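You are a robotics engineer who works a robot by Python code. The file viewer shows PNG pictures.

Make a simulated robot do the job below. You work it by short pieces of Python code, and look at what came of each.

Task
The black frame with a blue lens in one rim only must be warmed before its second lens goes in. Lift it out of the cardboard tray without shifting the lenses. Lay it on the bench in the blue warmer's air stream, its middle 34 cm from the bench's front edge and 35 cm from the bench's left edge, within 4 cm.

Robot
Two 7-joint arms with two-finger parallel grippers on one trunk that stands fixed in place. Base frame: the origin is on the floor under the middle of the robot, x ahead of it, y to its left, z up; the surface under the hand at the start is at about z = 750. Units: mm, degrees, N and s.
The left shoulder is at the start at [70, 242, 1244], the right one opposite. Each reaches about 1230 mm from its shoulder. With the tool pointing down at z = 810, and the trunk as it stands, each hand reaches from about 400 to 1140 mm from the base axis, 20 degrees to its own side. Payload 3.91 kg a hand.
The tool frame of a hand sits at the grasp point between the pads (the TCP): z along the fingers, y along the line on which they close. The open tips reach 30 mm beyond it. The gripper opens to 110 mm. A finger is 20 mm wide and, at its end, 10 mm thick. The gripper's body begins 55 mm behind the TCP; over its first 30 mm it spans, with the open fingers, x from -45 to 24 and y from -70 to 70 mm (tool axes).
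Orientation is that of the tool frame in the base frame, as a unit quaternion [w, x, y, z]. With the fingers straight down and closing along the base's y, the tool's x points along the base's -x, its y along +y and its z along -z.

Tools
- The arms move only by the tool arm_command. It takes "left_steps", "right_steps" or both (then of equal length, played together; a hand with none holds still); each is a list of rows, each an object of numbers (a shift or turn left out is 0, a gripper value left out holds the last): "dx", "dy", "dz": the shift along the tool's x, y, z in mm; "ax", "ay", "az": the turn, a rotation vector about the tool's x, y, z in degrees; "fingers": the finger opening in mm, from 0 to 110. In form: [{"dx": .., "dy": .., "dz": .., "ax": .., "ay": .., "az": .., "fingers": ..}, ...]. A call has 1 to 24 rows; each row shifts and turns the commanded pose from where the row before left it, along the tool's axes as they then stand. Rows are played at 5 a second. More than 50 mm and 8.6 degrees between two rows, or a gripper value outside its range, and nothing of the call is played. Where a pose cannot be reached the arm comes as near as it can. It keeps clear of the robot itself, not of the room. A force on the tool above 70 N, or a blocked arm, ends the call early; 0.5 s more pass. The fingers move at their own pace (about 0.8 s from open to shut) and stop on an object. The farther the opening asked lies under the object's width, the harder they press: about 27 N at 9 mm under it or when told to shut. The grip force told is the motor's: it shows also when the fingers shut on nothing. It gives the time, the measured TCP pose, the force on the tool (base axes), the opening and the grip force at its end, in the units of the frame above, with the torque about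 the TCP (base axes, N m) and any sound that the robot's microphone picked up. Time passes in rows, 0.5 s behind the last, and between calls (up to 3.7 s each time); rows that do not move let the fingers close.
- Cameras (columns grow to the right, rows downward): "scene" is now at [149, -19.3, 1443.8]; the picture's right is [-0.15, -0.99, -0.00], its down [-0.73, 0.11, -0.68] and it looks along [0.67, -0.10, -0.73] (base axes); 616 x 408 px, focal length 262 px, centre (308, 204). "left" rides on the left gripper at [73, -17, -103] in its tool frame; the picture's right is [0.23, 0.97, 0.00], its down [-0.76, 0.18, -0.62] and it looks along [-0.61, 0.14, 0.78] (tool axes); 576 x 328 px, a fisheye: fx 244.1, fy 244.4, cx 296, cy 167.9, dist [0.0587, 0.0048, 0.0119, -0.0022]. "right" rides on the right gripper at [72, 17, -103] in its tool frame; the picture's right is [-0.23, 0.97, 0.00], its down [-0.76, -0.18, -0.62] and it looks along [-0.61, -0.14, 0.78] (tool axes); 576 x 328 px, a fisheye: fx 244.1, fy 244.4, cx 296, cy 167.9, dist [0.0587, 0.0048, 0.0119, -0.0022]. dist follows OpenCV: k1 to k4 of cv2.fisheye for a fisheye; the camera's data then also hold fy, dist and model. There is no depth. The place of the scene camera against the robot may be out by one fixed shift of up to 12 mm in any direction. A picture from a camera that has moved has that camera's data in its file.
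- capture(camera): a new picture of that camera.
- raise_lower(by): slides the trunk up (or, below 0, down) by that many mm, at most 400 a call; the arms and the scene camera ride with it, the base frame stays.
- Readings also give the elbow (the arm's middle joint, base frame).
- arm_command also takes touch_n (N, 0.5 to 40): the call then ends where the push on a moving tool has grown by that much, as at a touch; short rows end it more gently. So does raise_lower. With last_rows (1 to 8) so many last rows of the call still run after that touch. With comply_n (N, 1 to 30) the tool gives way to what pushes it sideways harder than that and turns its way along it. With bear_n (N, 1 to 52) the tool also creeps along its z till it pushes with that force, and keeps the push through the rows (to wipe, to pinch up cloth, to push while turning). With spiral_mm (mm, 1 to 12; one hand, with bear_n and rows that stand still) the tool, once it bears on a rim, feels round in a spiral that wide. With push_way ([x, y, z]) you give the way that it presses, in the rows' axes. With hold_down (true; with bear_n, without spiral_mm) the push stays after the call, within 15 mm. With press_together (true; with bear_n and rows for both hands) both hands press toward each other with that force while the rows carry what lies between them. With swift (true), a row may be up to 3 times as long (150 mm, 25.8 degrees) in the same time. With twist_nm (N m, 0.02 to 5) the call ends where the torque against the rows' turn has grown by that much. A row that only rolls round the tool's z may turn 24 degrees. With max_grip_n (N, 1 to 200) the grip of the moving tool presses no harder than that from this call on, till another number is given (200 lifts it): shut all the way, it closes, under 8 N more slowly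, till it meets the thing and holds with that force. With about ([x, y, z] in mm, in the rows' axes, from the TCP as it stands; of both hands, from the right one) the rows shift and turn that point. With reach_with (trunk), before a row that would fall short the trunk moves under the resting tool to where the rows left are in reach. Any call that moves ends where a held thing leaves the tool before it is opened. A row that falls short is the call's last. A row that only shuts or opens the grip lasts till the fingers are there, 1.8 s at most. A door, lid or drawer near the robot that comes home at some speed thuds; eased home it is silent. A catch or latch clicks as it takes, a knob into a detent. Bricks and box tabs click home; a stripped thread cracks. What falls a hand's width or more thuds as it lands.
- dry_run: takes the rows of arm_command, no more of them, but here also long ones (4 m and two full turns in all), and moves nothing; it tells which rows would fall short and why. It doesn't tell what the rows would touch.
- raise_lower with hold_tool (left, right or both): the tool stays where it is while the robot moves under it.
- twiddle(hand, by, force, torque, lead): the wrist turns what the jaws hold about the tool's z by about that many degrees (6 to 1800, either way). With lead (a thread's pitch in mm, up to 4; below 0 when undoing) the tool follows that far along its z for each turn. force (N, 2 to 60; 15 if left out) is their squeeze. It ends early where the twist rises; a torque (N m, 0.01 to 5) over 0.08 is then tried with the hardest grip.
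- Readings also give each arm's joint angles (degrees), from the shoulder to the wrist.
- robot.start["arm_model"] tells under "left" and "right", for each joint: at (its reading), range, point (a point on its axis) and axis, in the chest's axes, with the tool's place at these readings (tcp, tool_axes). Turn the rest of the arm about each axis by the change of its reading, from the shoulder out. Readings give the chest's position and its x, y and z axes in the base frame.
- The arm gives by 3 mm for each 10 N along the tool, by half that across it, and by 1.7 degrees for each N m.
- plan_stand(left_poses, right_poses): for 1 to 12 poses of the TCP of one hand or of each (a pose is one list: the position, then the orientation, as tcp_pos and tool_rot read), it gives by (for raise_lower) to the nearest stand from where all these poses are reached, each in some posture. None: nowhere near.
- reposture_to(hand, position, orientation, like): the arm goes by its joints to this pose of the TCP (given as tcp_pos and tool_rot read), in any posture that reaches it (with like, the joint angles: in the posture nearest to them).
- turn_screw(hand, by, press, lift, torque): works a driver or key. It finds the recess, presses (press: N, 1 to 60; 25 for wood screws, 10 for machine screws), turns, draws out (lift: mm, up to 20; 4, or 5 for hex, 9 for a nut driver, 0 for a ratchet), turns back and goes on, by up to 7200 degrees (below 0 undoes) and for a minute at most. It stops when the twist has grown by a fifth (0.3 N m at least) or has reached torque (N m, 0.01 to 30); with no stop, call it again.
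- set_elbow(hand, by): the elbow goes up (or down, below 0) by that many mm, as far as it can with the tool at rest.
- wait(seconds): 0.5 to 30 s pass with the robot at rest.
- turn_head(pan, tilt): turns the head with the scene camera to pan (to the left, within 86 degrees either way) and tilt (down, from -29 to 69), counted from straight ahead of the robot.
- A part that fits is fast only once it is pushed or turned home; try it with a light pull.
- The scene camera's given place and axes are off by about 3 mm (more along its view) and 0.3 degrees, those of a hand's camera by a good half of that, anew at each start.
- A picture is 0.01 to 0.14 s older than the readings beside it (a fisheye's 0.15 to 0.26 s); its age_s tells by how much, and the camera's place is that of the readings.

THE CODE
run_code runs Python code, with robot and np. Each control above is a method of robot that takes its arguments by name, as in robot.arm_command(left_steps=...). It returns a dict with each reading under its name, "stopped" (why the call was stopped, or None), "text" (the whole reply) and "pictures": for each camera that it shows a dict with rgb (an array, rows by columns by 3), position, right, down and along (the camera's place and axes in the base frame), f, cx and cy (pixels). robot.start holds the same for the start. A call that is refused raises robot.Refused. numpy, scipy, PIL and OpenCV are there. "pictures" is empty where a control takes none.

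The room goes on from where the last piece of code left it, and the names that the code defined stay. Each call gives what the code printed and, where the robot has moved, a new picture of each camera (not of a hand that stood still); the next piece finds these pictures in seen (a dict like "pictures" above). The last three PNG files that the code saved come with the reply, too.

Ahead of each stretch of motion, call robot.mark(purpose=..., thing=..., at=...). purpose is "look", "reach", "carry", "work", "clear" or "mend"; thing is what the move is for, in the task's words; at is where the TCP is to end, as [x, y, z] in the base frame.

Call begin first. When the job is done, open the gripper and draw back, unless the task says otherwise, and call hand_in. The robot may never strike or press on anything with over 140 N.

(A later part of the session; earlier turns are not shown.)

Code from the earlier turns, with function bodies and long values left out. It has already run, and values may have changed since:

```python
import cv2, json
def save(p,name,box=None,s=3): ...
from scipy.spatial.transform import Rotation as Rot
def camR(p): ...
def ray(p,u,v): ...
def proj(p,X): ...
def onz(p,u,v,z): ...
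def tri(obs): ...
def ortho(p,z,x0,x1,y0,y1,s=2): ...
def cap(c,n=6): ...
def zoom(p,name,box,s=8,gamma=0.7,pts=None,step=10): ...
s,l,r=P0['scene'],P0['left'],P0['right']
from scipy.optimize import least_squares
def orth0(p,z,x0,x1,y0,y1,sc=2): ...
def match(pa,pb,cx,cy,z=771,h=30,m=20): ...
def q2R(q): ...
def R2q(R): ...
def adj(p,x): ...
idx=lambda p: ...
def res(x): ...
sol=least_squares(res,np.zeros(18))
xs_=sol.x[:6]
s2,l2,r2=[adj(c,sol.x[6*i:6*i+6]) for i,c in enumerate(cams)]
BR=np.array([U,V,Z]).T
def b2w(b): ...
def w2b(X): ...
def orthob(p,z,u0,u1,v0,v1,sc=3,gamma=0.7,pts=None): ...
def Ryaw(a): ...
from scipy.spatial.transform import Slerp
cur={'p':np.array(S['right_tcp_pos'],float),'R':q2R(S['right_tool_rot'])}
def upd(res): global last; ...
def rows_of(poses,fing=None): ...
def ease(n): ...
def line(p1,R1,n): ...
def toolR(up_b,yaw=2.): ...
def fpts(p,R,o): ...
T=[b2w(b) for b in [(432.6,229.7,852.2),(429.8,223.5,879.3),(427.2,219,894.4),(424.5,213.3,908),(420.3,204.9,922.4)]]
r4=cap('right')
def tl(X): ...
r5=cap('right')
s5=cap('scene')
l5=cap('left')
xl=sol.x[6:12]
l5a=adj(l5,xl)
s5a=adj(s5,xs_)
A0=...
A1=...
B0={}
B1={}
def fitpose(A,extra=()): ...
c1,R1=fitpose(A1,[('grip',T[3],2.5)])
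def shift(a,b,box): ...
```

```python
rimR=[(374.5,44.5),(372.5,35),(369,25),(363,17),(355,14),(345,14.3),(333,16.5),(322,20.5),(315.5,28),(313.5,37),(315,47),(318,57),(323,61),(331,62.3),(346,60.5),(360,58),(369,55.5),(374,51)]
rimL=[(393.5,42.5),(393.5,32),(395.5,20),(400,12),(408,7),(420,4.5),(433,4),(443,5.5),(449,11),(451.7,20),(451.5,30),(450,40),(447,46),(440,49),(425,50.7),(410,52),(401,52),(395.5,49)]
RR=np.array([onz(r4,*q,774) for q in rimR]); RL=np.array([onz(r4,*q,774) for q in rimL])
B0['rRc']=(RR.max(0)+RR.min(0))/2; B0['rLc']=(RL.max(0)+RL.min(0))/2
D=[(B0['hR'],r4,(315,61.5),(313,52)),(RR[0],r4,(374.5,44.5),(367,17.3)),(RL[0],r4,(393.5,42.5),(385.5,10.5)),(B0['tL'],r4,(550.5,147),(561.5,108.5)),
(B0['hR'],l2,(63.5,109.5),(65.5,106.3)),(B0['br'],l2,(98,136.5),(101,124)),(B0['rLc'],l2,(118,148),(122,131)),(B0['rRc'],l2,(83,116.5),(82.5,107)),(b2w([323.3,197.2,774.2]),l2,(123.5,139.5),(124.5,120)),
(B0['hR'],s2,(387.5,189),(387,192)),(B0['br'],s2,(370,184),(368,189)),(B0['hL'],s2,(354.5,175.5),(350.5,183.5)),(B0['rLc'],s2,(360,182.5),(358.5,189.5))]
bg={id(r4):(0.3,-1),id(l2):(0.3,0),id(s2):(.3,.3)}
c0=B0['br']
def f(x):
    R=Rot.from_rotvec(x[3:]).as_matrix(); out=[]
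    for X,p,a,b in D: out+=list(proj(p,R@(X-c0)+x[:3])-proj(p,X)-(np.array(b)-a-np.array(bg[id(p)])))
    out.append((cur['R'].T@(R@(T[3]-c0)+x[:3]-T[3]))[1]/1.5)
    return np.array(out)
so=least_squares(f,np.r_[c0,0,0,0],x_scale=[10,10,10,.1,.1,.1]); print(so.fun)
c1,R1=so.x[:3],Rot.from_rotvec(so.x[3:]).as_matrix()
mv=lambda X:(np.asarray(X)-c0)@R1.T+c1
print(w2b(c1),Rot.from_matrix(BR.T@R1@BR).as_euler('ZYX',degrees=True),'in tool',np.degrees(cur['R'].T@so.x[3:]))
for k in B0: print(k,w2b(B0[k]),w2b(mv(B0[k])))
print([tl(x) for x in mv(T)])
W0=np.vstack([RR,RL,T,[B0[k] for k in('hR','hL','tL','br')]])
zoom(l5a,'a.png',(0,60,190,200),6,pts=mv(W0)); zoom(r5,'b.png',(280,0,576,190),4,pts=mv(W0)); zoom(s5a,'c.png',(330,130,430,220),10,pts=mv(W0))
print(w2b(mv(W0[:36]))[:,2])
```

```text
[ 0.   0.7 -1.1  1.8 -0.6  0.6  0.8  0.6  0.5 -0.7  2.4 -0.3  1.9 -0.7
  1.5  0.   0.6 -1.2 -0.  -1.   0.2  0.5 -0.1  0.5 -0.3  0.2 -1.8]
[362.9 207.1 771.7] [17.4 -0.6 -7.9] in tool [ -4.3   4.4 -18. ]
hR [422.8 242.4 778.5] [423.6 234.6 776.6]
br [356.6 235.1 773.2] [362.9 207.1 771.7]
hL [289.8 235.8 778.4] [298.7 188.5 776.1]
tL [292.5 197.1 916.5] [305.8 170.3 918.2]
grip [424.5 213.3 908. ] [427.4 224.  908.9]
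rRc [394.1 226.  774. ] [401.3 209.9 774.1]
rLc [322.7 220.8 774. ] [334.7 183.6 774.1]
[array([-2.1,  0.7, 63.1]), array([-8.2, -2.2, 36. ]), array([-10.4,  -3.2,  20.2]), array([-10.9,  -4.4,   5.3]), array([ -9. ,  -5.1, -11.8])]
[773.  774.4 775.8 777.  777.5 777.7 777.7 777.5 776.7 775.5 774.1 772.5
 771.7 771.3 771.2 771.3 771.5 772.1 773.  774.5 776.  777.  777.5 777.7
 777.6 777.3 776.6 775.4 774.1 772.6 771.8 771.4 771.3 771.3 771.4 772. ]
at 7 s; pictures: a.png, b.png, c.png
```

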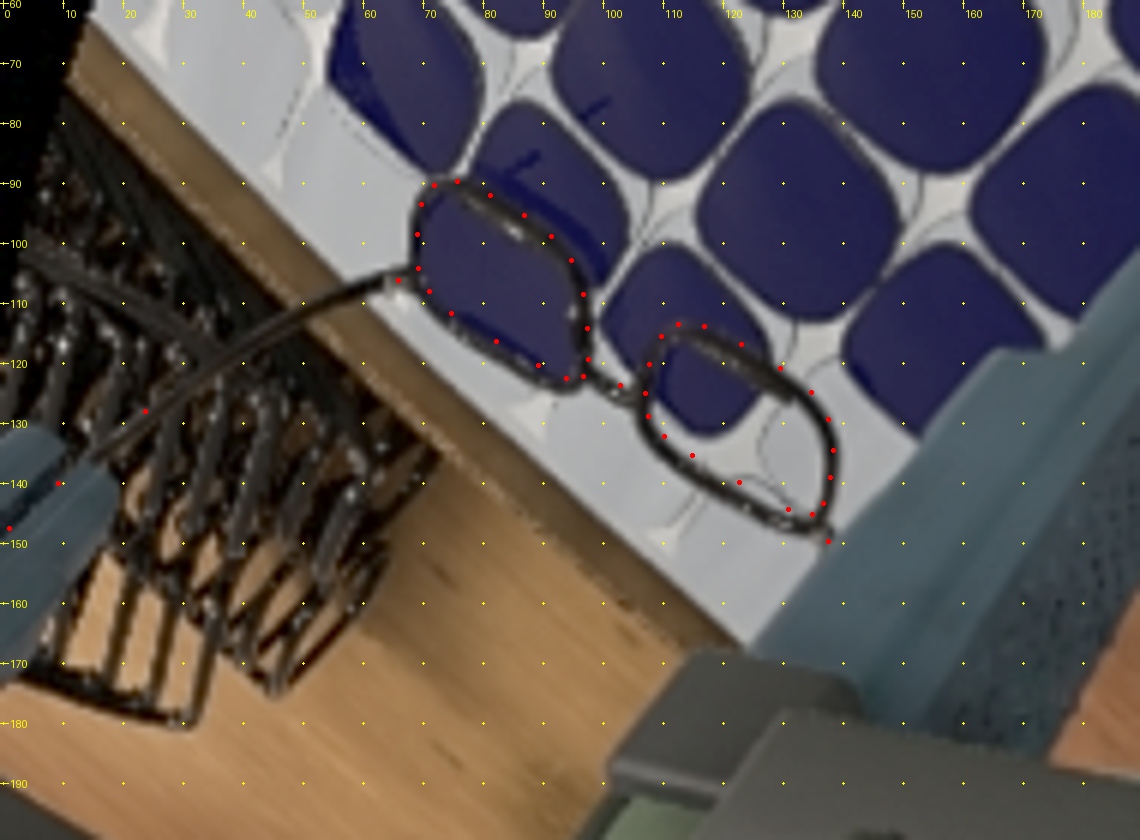

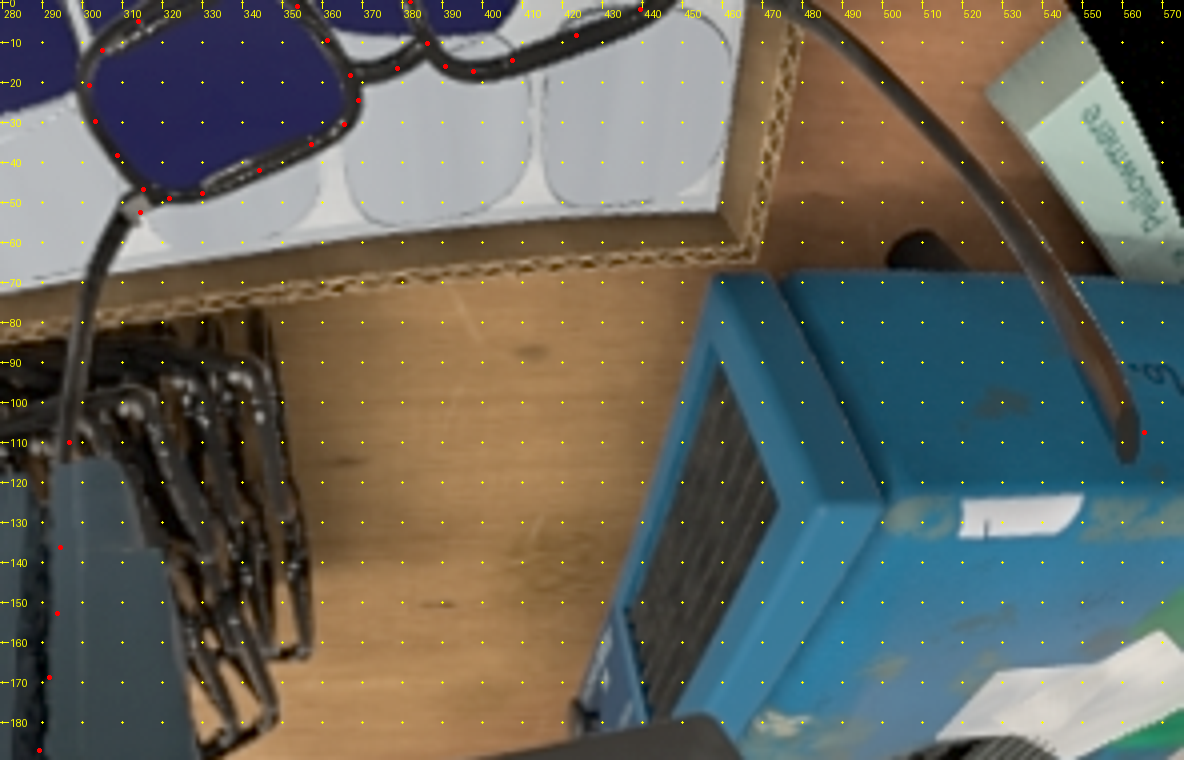

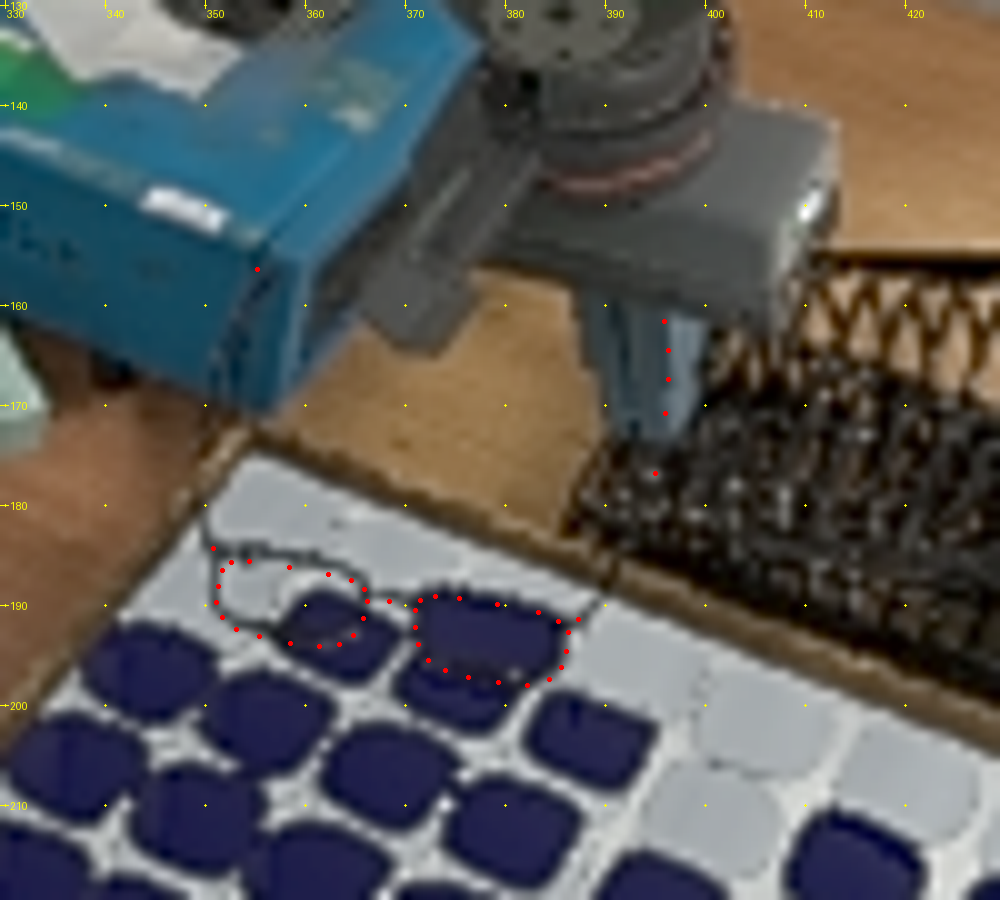

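```python
# frame pose in the tool
Rfo=cur['R'].T@R1; cfo=tl(c1)
mid0=(B0['rRc']+B0['rLc'])/2
def fr(X,p,R): return ((np.asarray(X)-c0)@Rfo.T+cfo)@R.T+p
def tool_for(mid_b,yaw):
    Rf=Rot.from_euler('z',yaw,degrees=True).as_matrix(); R=Rf@Rfo.T
    return b2w(mid_b)-fr(mid0,np.zeros(3),R),R
pf,Rf=tool_for([342,350,757],86); print(pf,w2b(pf),np.round(BR.T@Rf,2).tolist())
robot.mark(purpose='carry',thing='black frame with one blue lens',at=[float(x) for x in pf])
p5,R5=cur['p'].copy(),cur['R'].copy()
upd(robot.arm_command(right_steps=rows_of(line(cur['p']+[0,0,60],cur['R'],7))))
r6=cap('right'); s6=cap('scene'); l6=cap('left')
s6a=adj(s6,xs_); l6a=adj(l6,xl); p6,R6=cur['p'].copy(),cur['R'].copy()
W=fr(W0,cur['p'],cur['R'])
zoom(l6a,'a.png',(0,60,190,230),6,pts=W); zoom(r6,'b.png',(240,0,576,210),4,pts=W); zoom(s6a,'c.png',(330,110,430,220),9,pts=W)
```

```text
[ 933.6 -484.2  890.2] [366.  406.5 890.2] [[0.84, -0.4, -0.37], [-0.31, -0.91, 0.29], [-0.45, -0.13, -0.89]]
t 8.9 stopped None bench [422.1 210.8 969. ] F [0.1, 0.5, -1.0] T [-0.01, -0.01, -0.03] open 2.1 grip 16.3 J [-54.7, 139.4, 30.0, 109.1, 87.0, -64.0, 103.8]
at 9 s; pictures: scene, right, a.png, b.png, c.png
```

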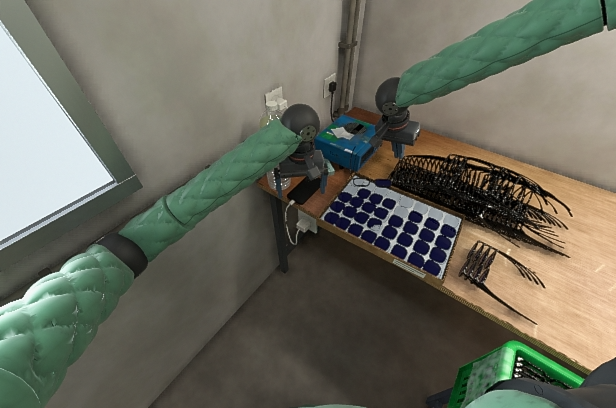

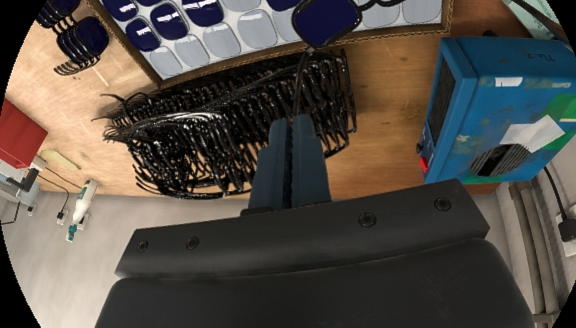

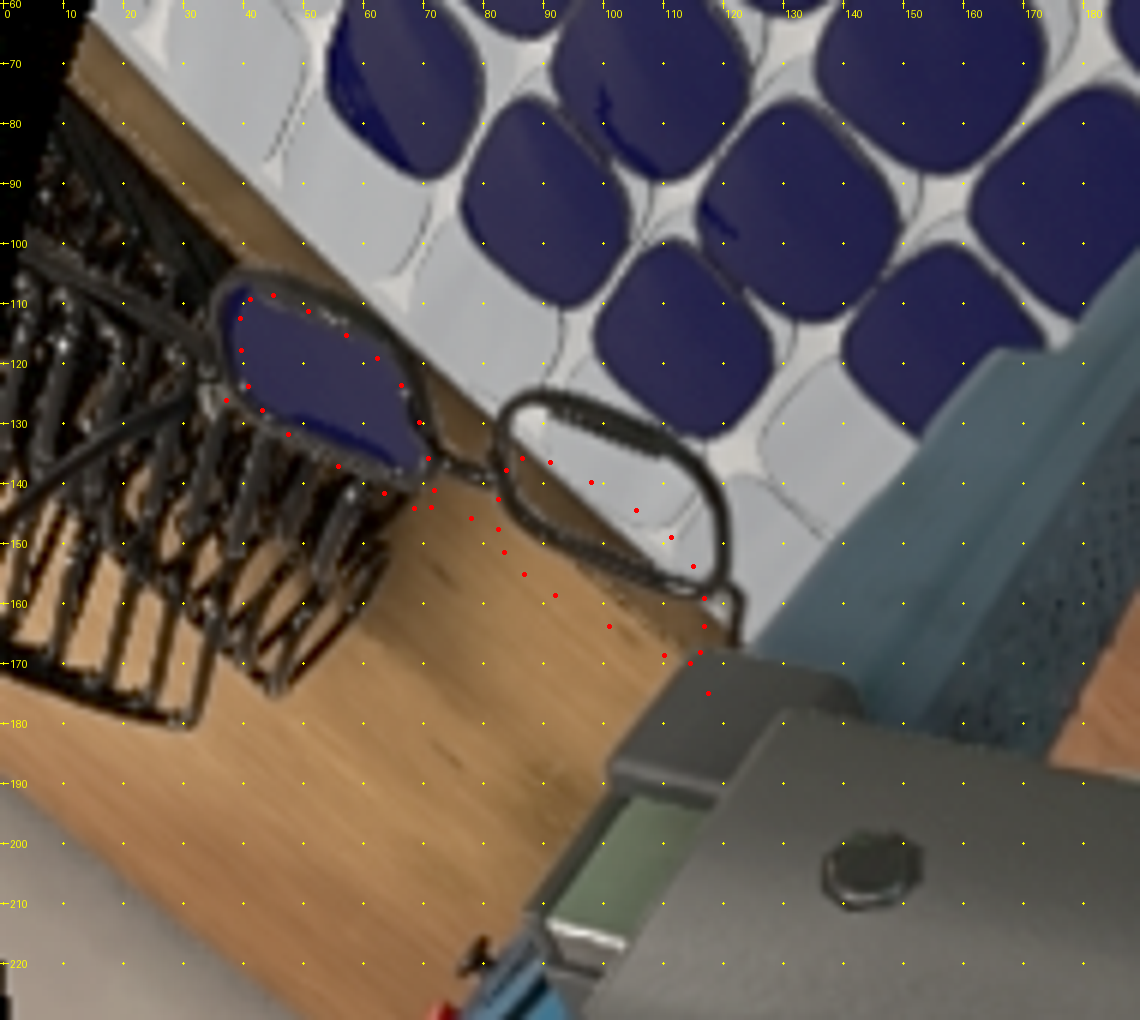

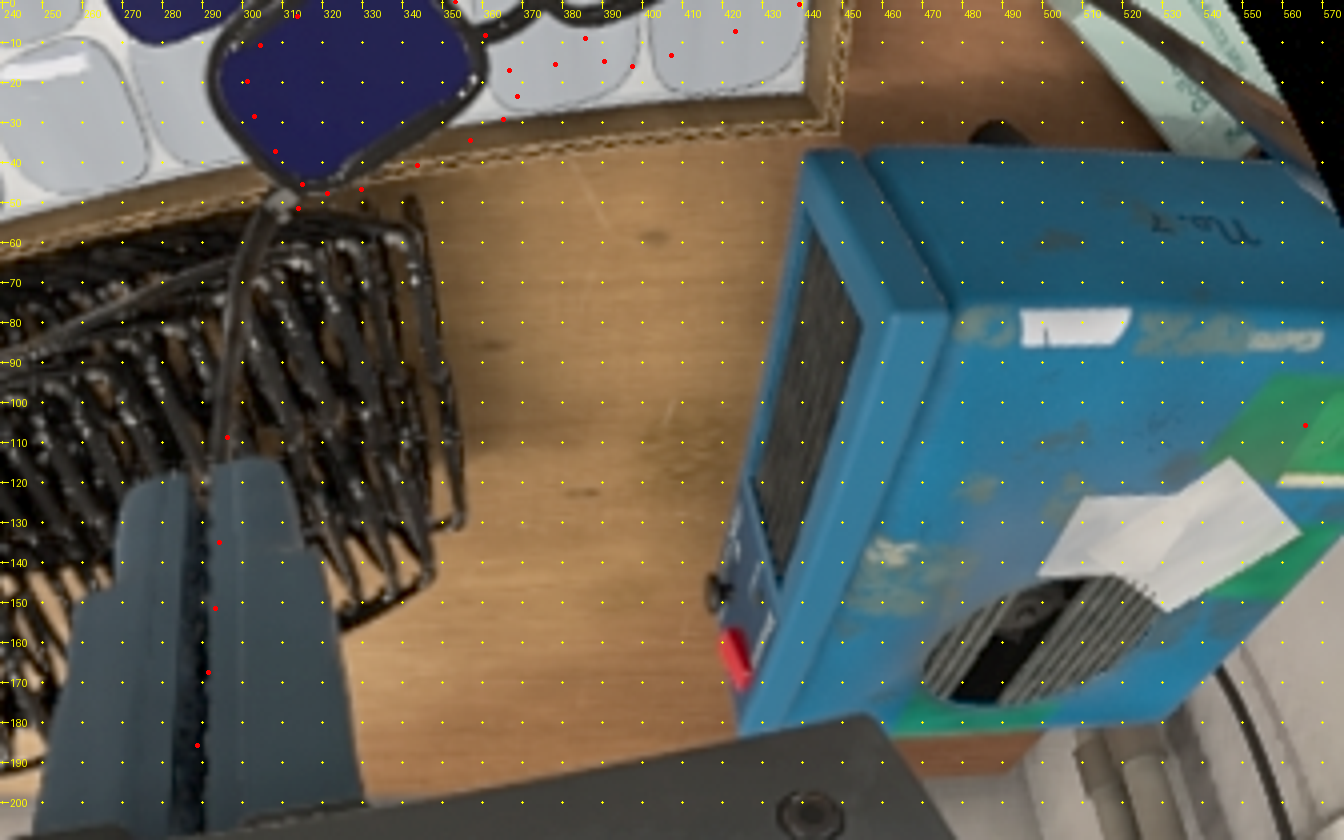

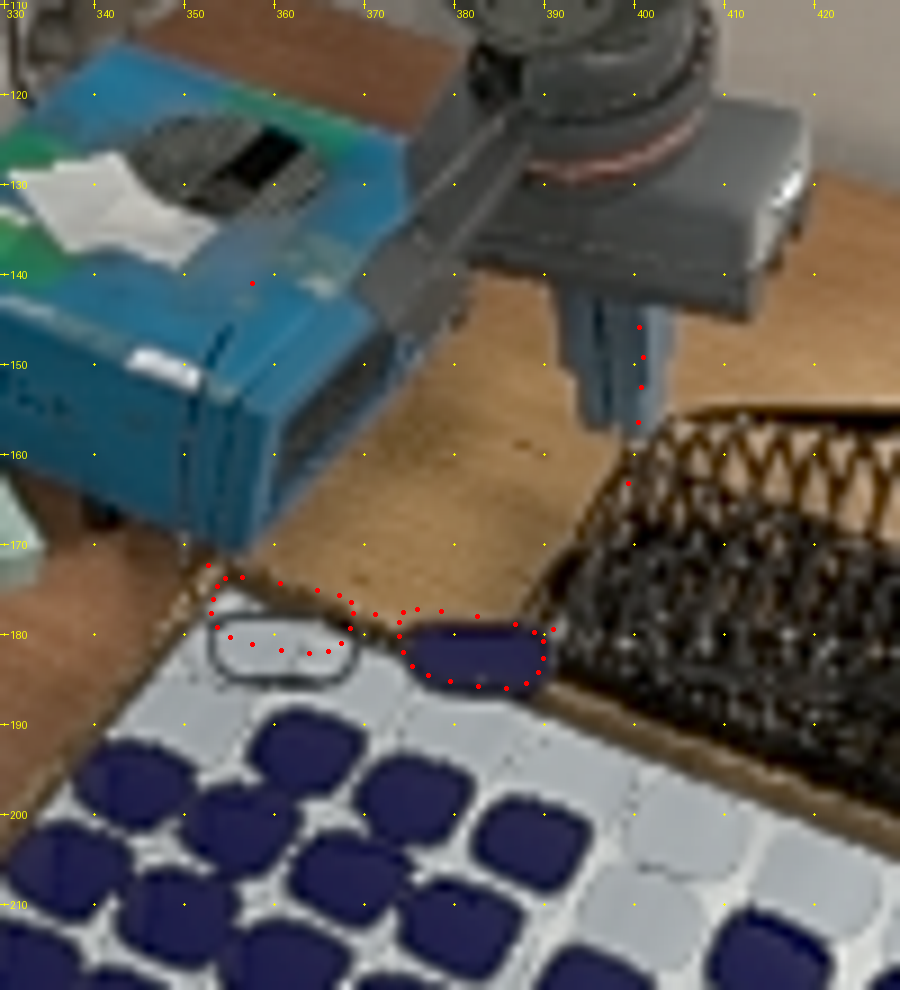

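```python
zoom(l6a,'a.png',(0,90,140,200),10); zoom(r6,'b.png',(270,0,576,130),5); zoom(s6a,'c.png',(340,135,410,195),15,step=5)
```

```text
at 9 s; pictures: a.png, b.png, c.png
```

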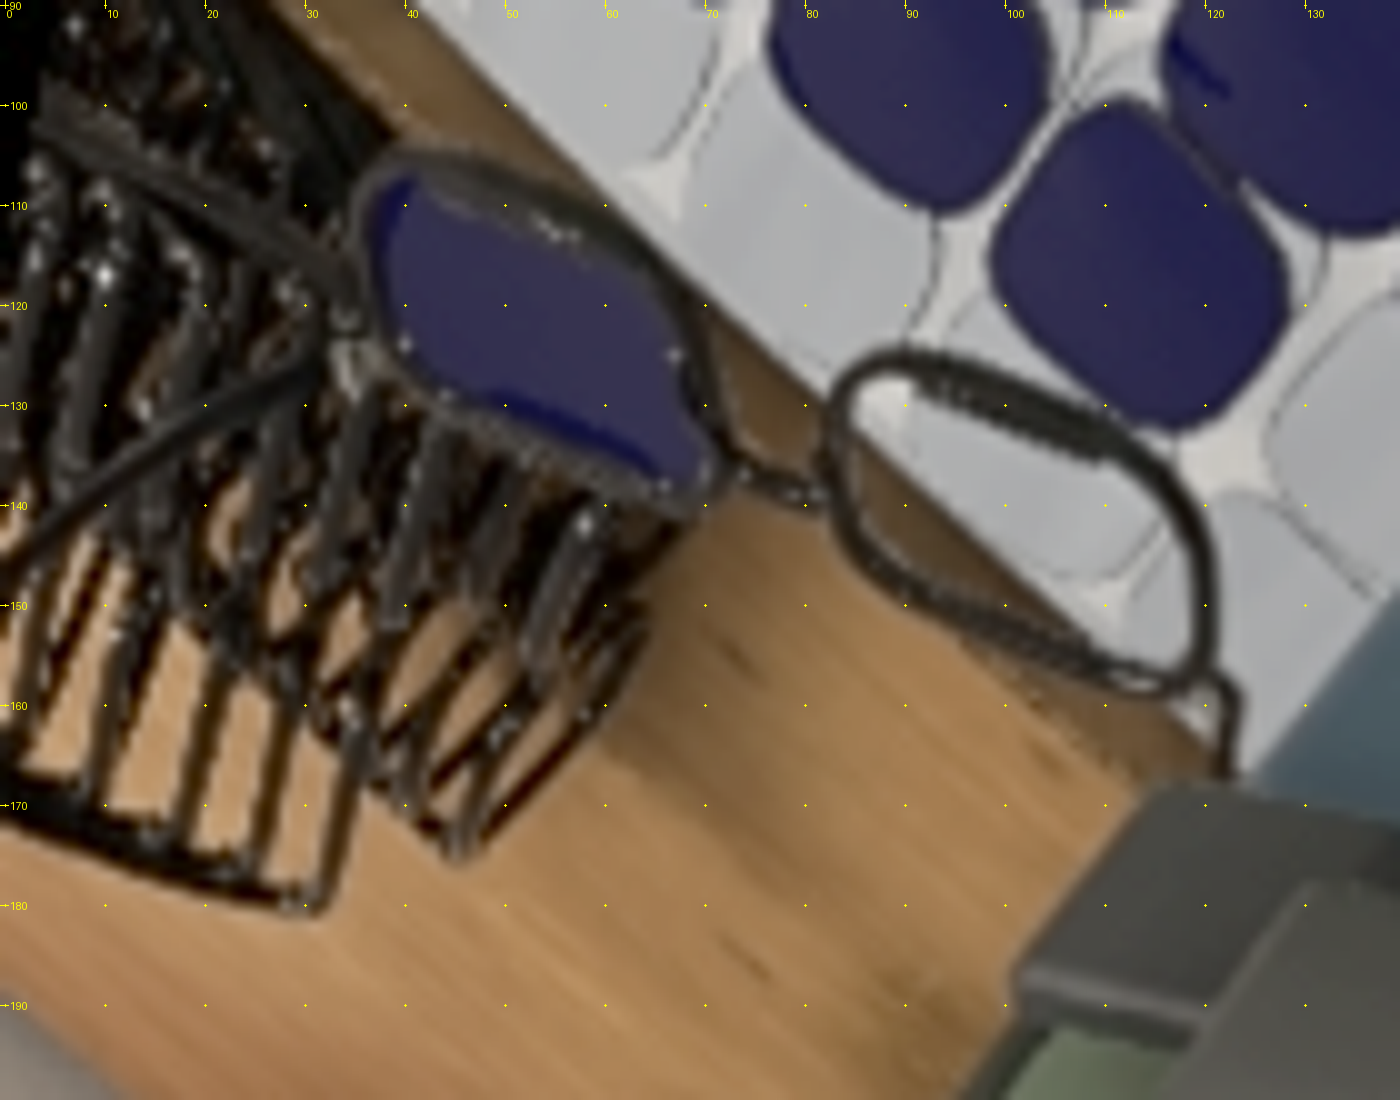

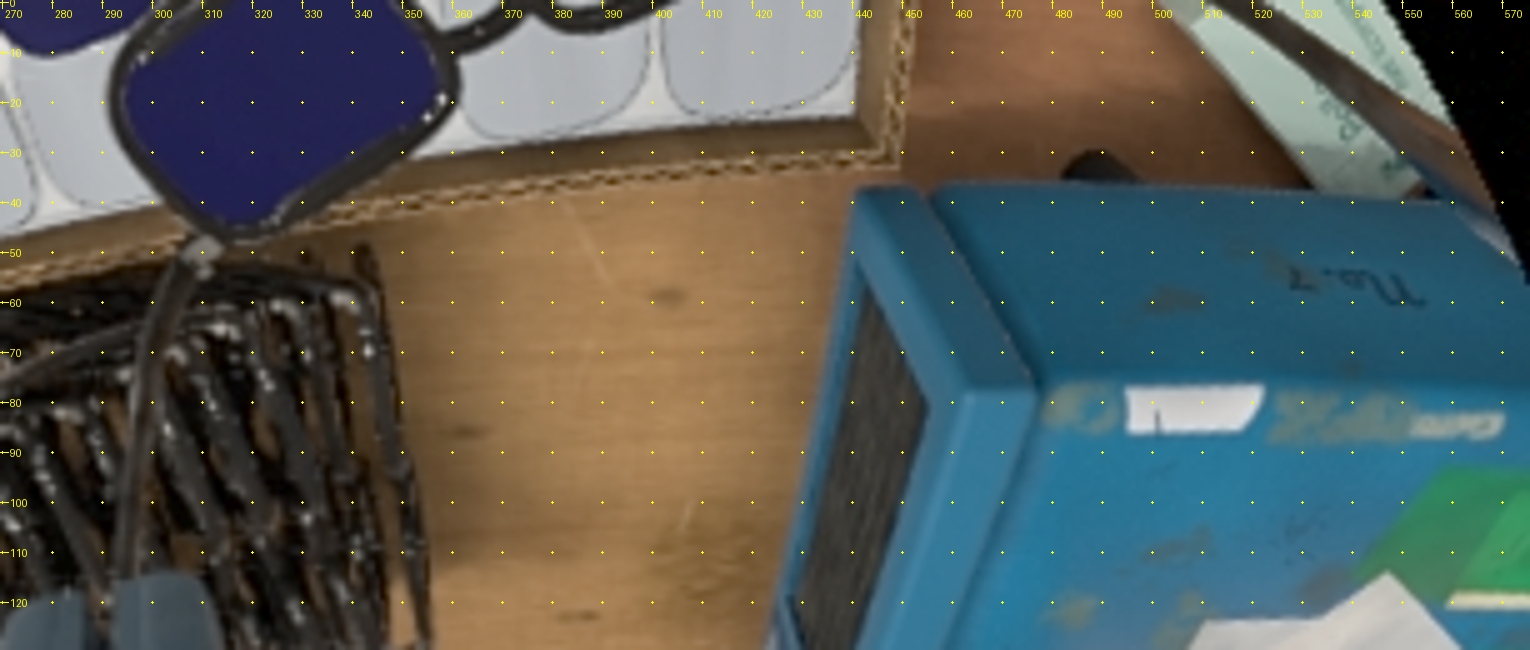

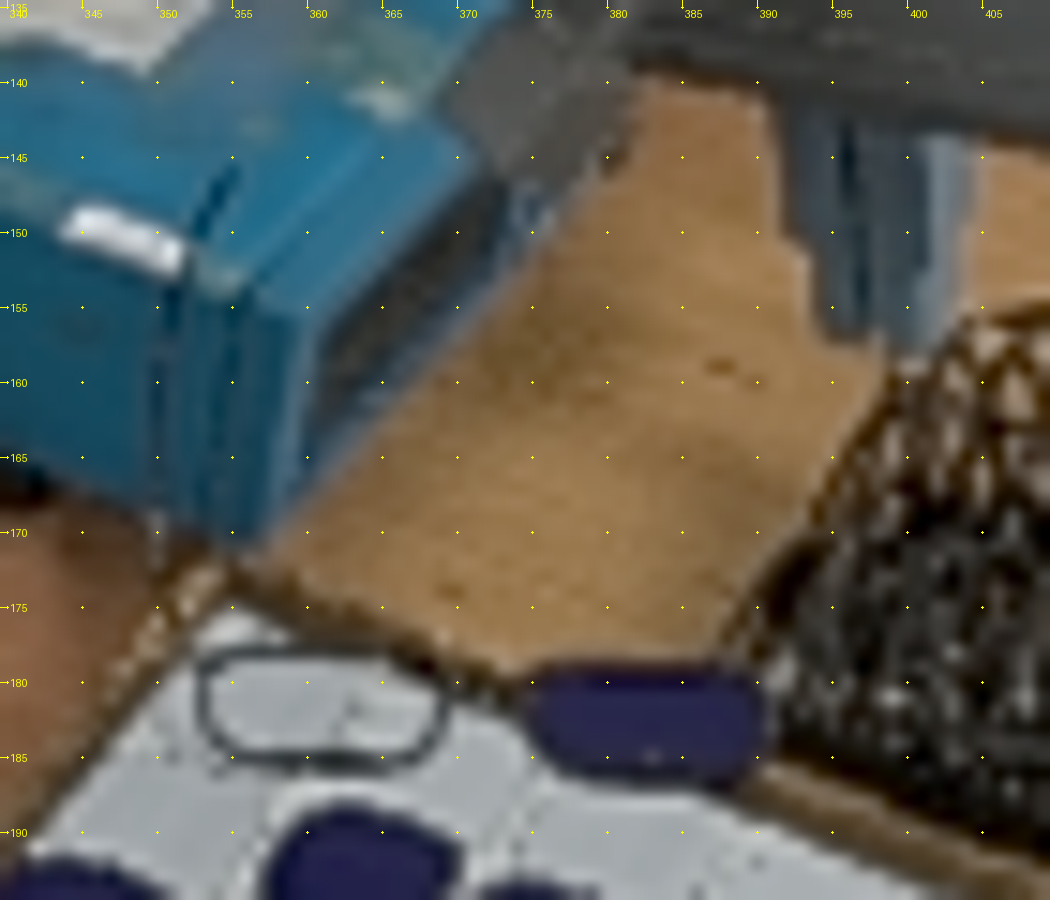

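```python
from scipy.interpolate import splprep,splev
def dens(Pn,n=200,closed=False):
    Pn=np.array(Pn,float)
    if closed: Pn=np.vstack([Pn,Pn[0]])
    tck,_=splprep(Pn.T,s=0,per=closed,k=3 if len(Pn)>3 else 1); return np.array(splev(np.linspace(0,1,n),tck)).T
sh=np.array([0.5,1.6])
RR=np.array([onz(r4,*(np.array(q)+sh),773.5) for q in rimR]); RL=np.array([onz(r4,*(np.array(q)+sh),773.5) for q in rimL])
L4=dens(np.array([(458,46.5),(470,53.5),(480,61.5),(490,71),(500,82.5),(510,95),(520,108),(530,121),(540,134),(550.5,147)])+sh,200)
TL=[onz(r4,453.5+.5,44.5+1.6,778.5)]
for uv in [(490,173.5),(500,182),(510,190),(520,196.5),(530,201.5)]:
    best=min(((np.abs(np.array(e)).sum(),tuple(X)) for X,e in (tri([(r2,*uv),(r4,*q)]) for q in L4))); TL.append(np.array(best[1]))
TL.append(tri([(r2,540.5,204),(r4,551,148.6)])[0])
TR=[onz(r4,315.5,63,778.5)]+[b2w(b) for b in [(430.5,239.1,807.9),(431.7,234,831.6),(431,229.7,852.2),(428.3,223.5,879.3),(425.8,219,894.4),(419,205.5,921.5)]]
print(w2b(np.array(TL))); print(w2b(np.array(TR)))
MOD={'RR':dens(RR,200,True),'RL':dens(RL,200,True),'TL':dens(TL),'TR':dens(TR),'hR':np.array([TR[0]]),'hL':np.array([TL[0]]),'tL':np.array([TL[-1]]),'jR':RR[:1],'jL':RL[:1]}
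def segd(uv,q):
    a=uv[:-1];d=uv[1:]-a; t=np.clip(((q-a)*d).sum(1)/np.maximum((d*d).sum(1),1e-9),0,1); e=a+d*t[:,None]-q
    i=np.argmin((e*e).sum(1)); return np.linalg.norm(e[i])*np.sign(d[i,0]*e[i,1]-d[i,1]*e[i,0]+1e-12)
def wirefit(views,x0,gripsig=(6,1.5,6)):
    def f(x):
        R=Rot.from_rotvec(x[3:6]).as_matrix(); out=[]
        for j,(p,sg,ssg,ob) in enumerate(views):
            d=x[6+2*j:8+2*j]; out+=list(d/ssg)
            for k,pts in ob.items():
                uv=proj(p,(MOD[k]-c0)@R.T+x[:3])+d
                for q in pts:
                    if len(uv)==1: out+=list((uv[0]-q)/sg/1.5)
                    else: out.append(segd(uv,np.array(q,float))/sg)
        if gripsig: out+=list((tl(R@(TR[5]-c0)+x[:3])-[-2,0,17])/gripsig)
        return np.array(out)
    so=least_squares(f,np.r_[x0,np.zeros(2*len(views))],x_scale=[10]*3+[.1]*3+[5]*2*len(views))
    cov=np.linalg.inv(so.jac.T@so.jac)
    c,R=so.x[:3],Rot.from_rotvec(so.x[3:6]).as_matrix()
    print('rms',np.sqrt((so.fun**2).mean()).round(2),'shifts',so.x[6:],'sig deg',np.degrees(np.sqrt(np.diag(cov))[3:6]))
    print('bridge',w2b(c),'mid',w2b(R@(mid0-c0)+c),'ZYX',Rot.from_matrix(BR.T@R@BR).as_euler('ZYX',degrees=True),'temple in tool',[tl(R@(t-c0)+c) for t in TR[4:]])
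    return c,R
V6=[(l6a,.6,1,{'RR':[(36,113),(38,106.5),(43,105.3),(52,108.5),(62,114),(67.5,120),(70.5,130),(71,136.5),(66,140),(56,136),(45,131),(38.5,124)],
'RL':[(82.5,134),(84.5,128),(90,125.3),(100,128),(111,133),(118,140),(120,148),(119,156),(114,158.3),(102,154.5),(90,149),(84,142)],'TR':[(28,127),(20,131.5),(10,138),(1,145.5)],'hR':[(34,125)],'hL':[(121,159.5)],'TL':[(122,166)],'jR':[(71.3,135.5)],'jL':[(83,138.5)]}),
(r6,.8,2,{'RR':[(301,2),(295,10),(293,19),(296,30),(303,39),(316,47),(325,44),(340,34.5),(355,25),(359.5,15),(355,4)],'RL':[(378,2),(386,4.7),(397,1.5)],'hR':[(310,50.5)],'jR':[(357.5,8.5)],'TR':[(303,60),(300,70),(297.5,85),(296,100),(294.5,112)],'TL':[(517,2),(530,9.5),(545,20),(560,32)]}),
(s6a,.5,.7,{'RL':[(353,181),(354.5,184.8),(360,185.5),(366,185.3),(369,182),(366,178.8),(360,178),(355,178)],'RR':[(374.8,182),(378,185.8),(383,186.5),(389,185.5),(390,182),(383,179)],'TL':[(350,172),(350,165),(350.5,157),(352.5,150)],'tL':[(355.3,146)]})]
x0=np.r_[fr(c0,p6,R6),Rot.from_euler('ZYX',[27,0,-8],degrees=True).as_rotvec()@BR.T]
c6,Rf6=wirefit(V6,x0); _=wirefit(V6,x0,None)
WW=np.vstack([MOD[k][::10] for k in MOD])
W=(WW-c0)@Rf6.T+c6
zoom(l6a,'a.png',(0,90,140,200),8,pts=W); zoom(r6,'b.png',(270,0,576,130),4,pts=W); zoom(s6a,'c.png',(340,135,410,195),12,pts=W)
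```

```text
[[292.3 233.4 778.5]
 [281.7 229.1 807.1]
 [279.2 224.9 832.9]
 [279.8 220.3 858.2]
 [282.5 214.2 880.7]
 [286.6 206.8 900.3]
 [293.1 197.2 917.7]]
[[423.2 243.4 778.5]
 [430.5 239.1 807.9]
 [431.7 234.  831.6]
 [431.  229.7 852.2]
 [428.3 223.5 879.3]
 [425.8 219.  894.4]
 [419.  205.5 921.5]]
rms 1.0 shifts [ 0.7  0.5 -1.3 -2.1 -0.3 -0.1] sig deg [0.3 0.3 0.3]
bridge [370.4 198.  828.3] mid [376.2 188.  830.6] ZYX [22.2 -5.8 -6.5] temple in tool [array([-1. ,  1.1, 29.5]), array([-2.1,  0.8, 13.6]), array([  1.2,   0.3, -17.3])]
rms 1.01 shifts [ 0.6  0.3 -1.6 -2.  -0.2 -0.1] sig deg [0.3 0.3 0.4]
bridge [370.2 198.  828.4] mid [376.  188.  830.7] ZYX [22.2 -5.8 -6.5] temple in tool [array([-1. ,  1.3, 29.4]), array([-2.2,  1.1, 13.4]), array([  1.2,   0.6, -17.4])]
at 9 s; pictures: a.png, b.png, c.png
```

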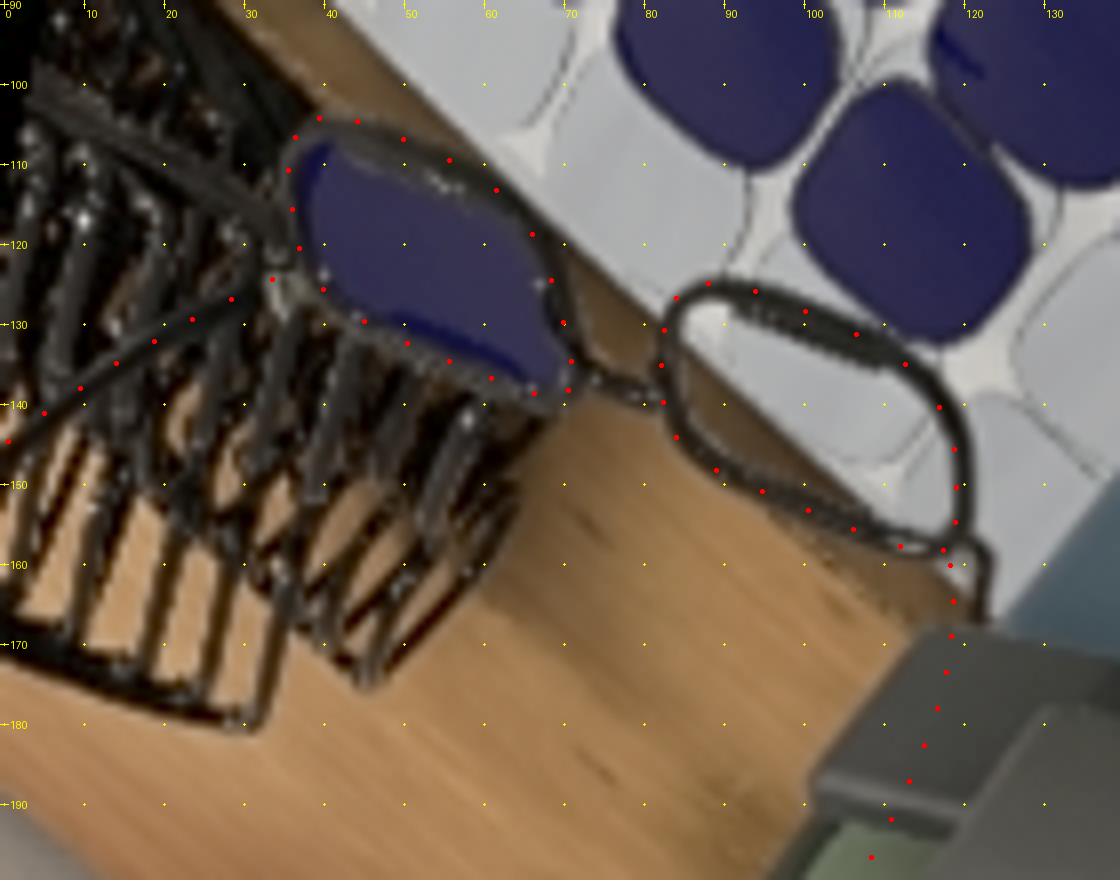

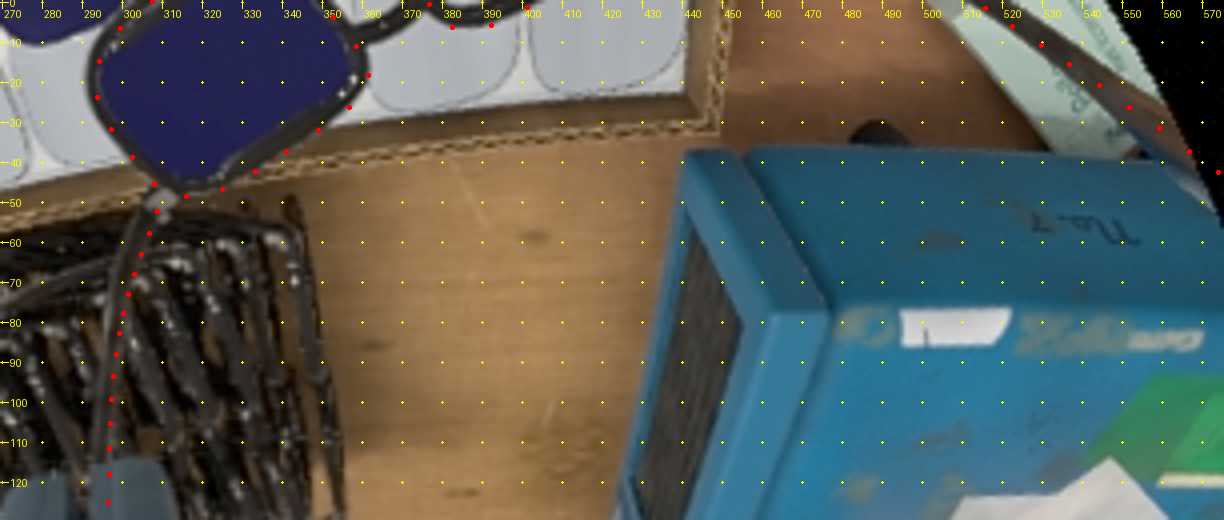

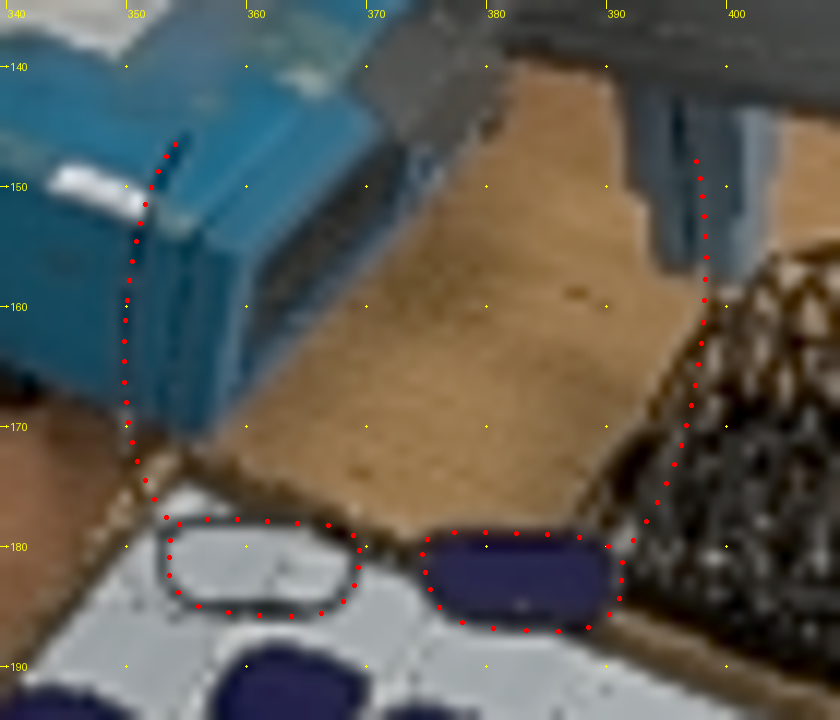

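```python
Rfo=cur['R'].T@Rf6; cfo=tl(c6)
pf,Rf=tool_for([342,349,757],86); print(pf,w2b(pf),np.round(BR.T@Rf,2).tolist())
m6=w2b(Rf6@(mid0-c0)+c6)
n=14
sl=Slerp([0,1],Rot.from_matrix([cur['R'],Rf]))
ctrl=np.array([m6,[345,215,845],[340,349,850],[342,349,790]])
poses=[]
for t in ease(n):
    m=(1-t)**3*ctrl[0]+3*t*(1-t)**2*ctrl[1]+3*t*t*(1-t)*ctrl[2]+t**3*ctrl[3]
    k=len(poses)+1; a=min(1,k/12); a=0.5*a+0.5*a*a*(3-2*a)
    R=sl(a).as_matrix(); p=b2w(m)-fr(mid0,np.zeros(3),R); poses.append((p,R))
    Wb=w2b(fr(WW,p,R)); far=Wb[Wb[:,1]>255]
    print(w2b(p),m,'zmin',Wb[:,2].min().round(),'vmin',Wb[:,1].min().round(),'u range past tray',(far[:,0].min().round(),far[:,0].max().round()) if len(far) else None)
rows=rows_of(poses)
print([round(np.linalg.norm([q['ax'],q['ay'],q['az']]),1) for q in rows])
print(robot.dry_run(right_steps=rows_of(poses+[(pf,Rf),(pf-Rf[:,2]*70,Rf)]))['text'])
```

```text
[ 944.  -482.8  889.1] [357.7 412.8 889.1] [[0.83, -0.46, -0.32], [-0.41, -0.89, 0.22], [-0.39, -0.05, -0.92]]
[420.5 214.8 969.2] [374.9 189.2 831.3] zmin 823.0 vmin 144.0 u range past tray None
[416.3 222.6 970.4] [371.3 193.4 832.9] zmin 826.0 vmin 145.0 u range past tray None
[410.1 235.1 972.1] [366.2 201.6 835.2] zmin 829.0 vmin 149.0 u range past tray (np.float64(407.0), np.float64(413.0))
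[402.8 253.  973.8] [360.6 214.8 837.6] zmin 832.0 vmin 157.0 u range past tray (np.float64(369.0), np.float64(403.0))
[394.9 275.9 974.8] [355.1 232.9 839.4] zmin 835.0 vmin 170.0 u range past tray (np.float64(348.0), np.float64(405.0))
[387.1 302.6 974.5] [350.4 254.9 839.9] zmin 836.0 vmin 189.0 u range past tray (np.float64(341.0), np.float64(396.0))
[379.9 330.6 972.2] [346.7 278.6 838.2] zmin 835.0 vmin 209.0 u range past tray (np.float64(311.0), np.float64(388.0))
[373.4 357.1 967.5] [344.1 301.4 834. ] zmin 832.0 vmin 228.0 u range past tray (np.float64(306.0), np.float64(381.0))
[367.8 379.5 960.2] [342.5 320.8 827.3] zmin 826.0 vmin 245.0 u range past tray (np.float64(309.0), np.float64(376.0))
[363.3 396.1 951. ] [341.8 335.1 818.5] zmin 817.0 vmin 257.0 u range past tray (np.float64(313.0), np.float64(372.0))
[359.8 406.5 940.9] [341.6 343.8 808.6] zmin 808.0 vmin 265.0 u range past tray (np.float64(316.0), np.float64(368.0))
[357.4 411.6 931.5] [341.7 347.8 799.4] zmin 799.0 vmin 269.0 u range past tray (np.float64(318.0), np.float64(366.0))
[357.6 412.7 924.7] [341.9 348.9 792.6] zmin 792.0 vmin 270.0 u range past tray (np.float64(318.0), np.float64(366.0))
[357.7 412.8 922.1] [342. 349. 790.] zmin 789.0 vmin 270.0 u range past tray (np.float64(318.0), np.float64(367.0))
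[np.float64(3.3), np.float64(4.4), np.float64(5.3), np.float64(6.0), np.float64(6.5), np.float64(6.7), np.float64(6.7), np.float64(6.5), np.float64(6.0), np.float64(5.3), np.float64(4.4), np.float64(3.3), np.float64(0.0), np.float64(0.0)]
every row is in reach
at 9 s; pictures: scene
```

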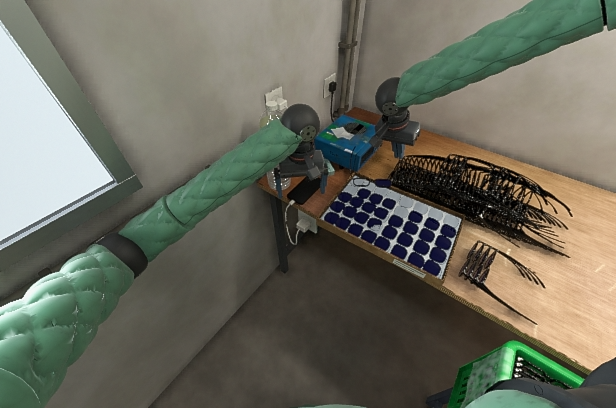

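```python
robot.mark(purpose='carry',thing='black frame with one blue lens',at=[float(x) for x in pf])
upd(robot.arm_command(right_steps=rows))
r7=cap('right'); s7=cap('scene'); l7=cap('left')
s7a=adj(s7,xs_); l7a=adj(l7,xl); p7,R7=cur['p'].copy(),cur['R'].copy()
W=fr(WW,cur['p'],cur['R'])
zoom(l7a,'a.png',(0,110,140,250),8,pts=W); zoom(r7,'b.png',(160,0,576,220),3,pts=W,step=20); zoom(s7a,'c.png',(340,110,420,195),12,pts=W)
```

```text
t 12.1 stopped None bench [357.4 413.5 924.5] F [-0.3, -0.1, -0.8] T [-0.01, -0.03, 0.0] open 2.1 grip 16.5 J [-64.6, 138.1, 28.7, 81.1, 113.9, -29.8, 5.9]
at 12 s; pictures: scene, right, a.png, b.png, c.png
```

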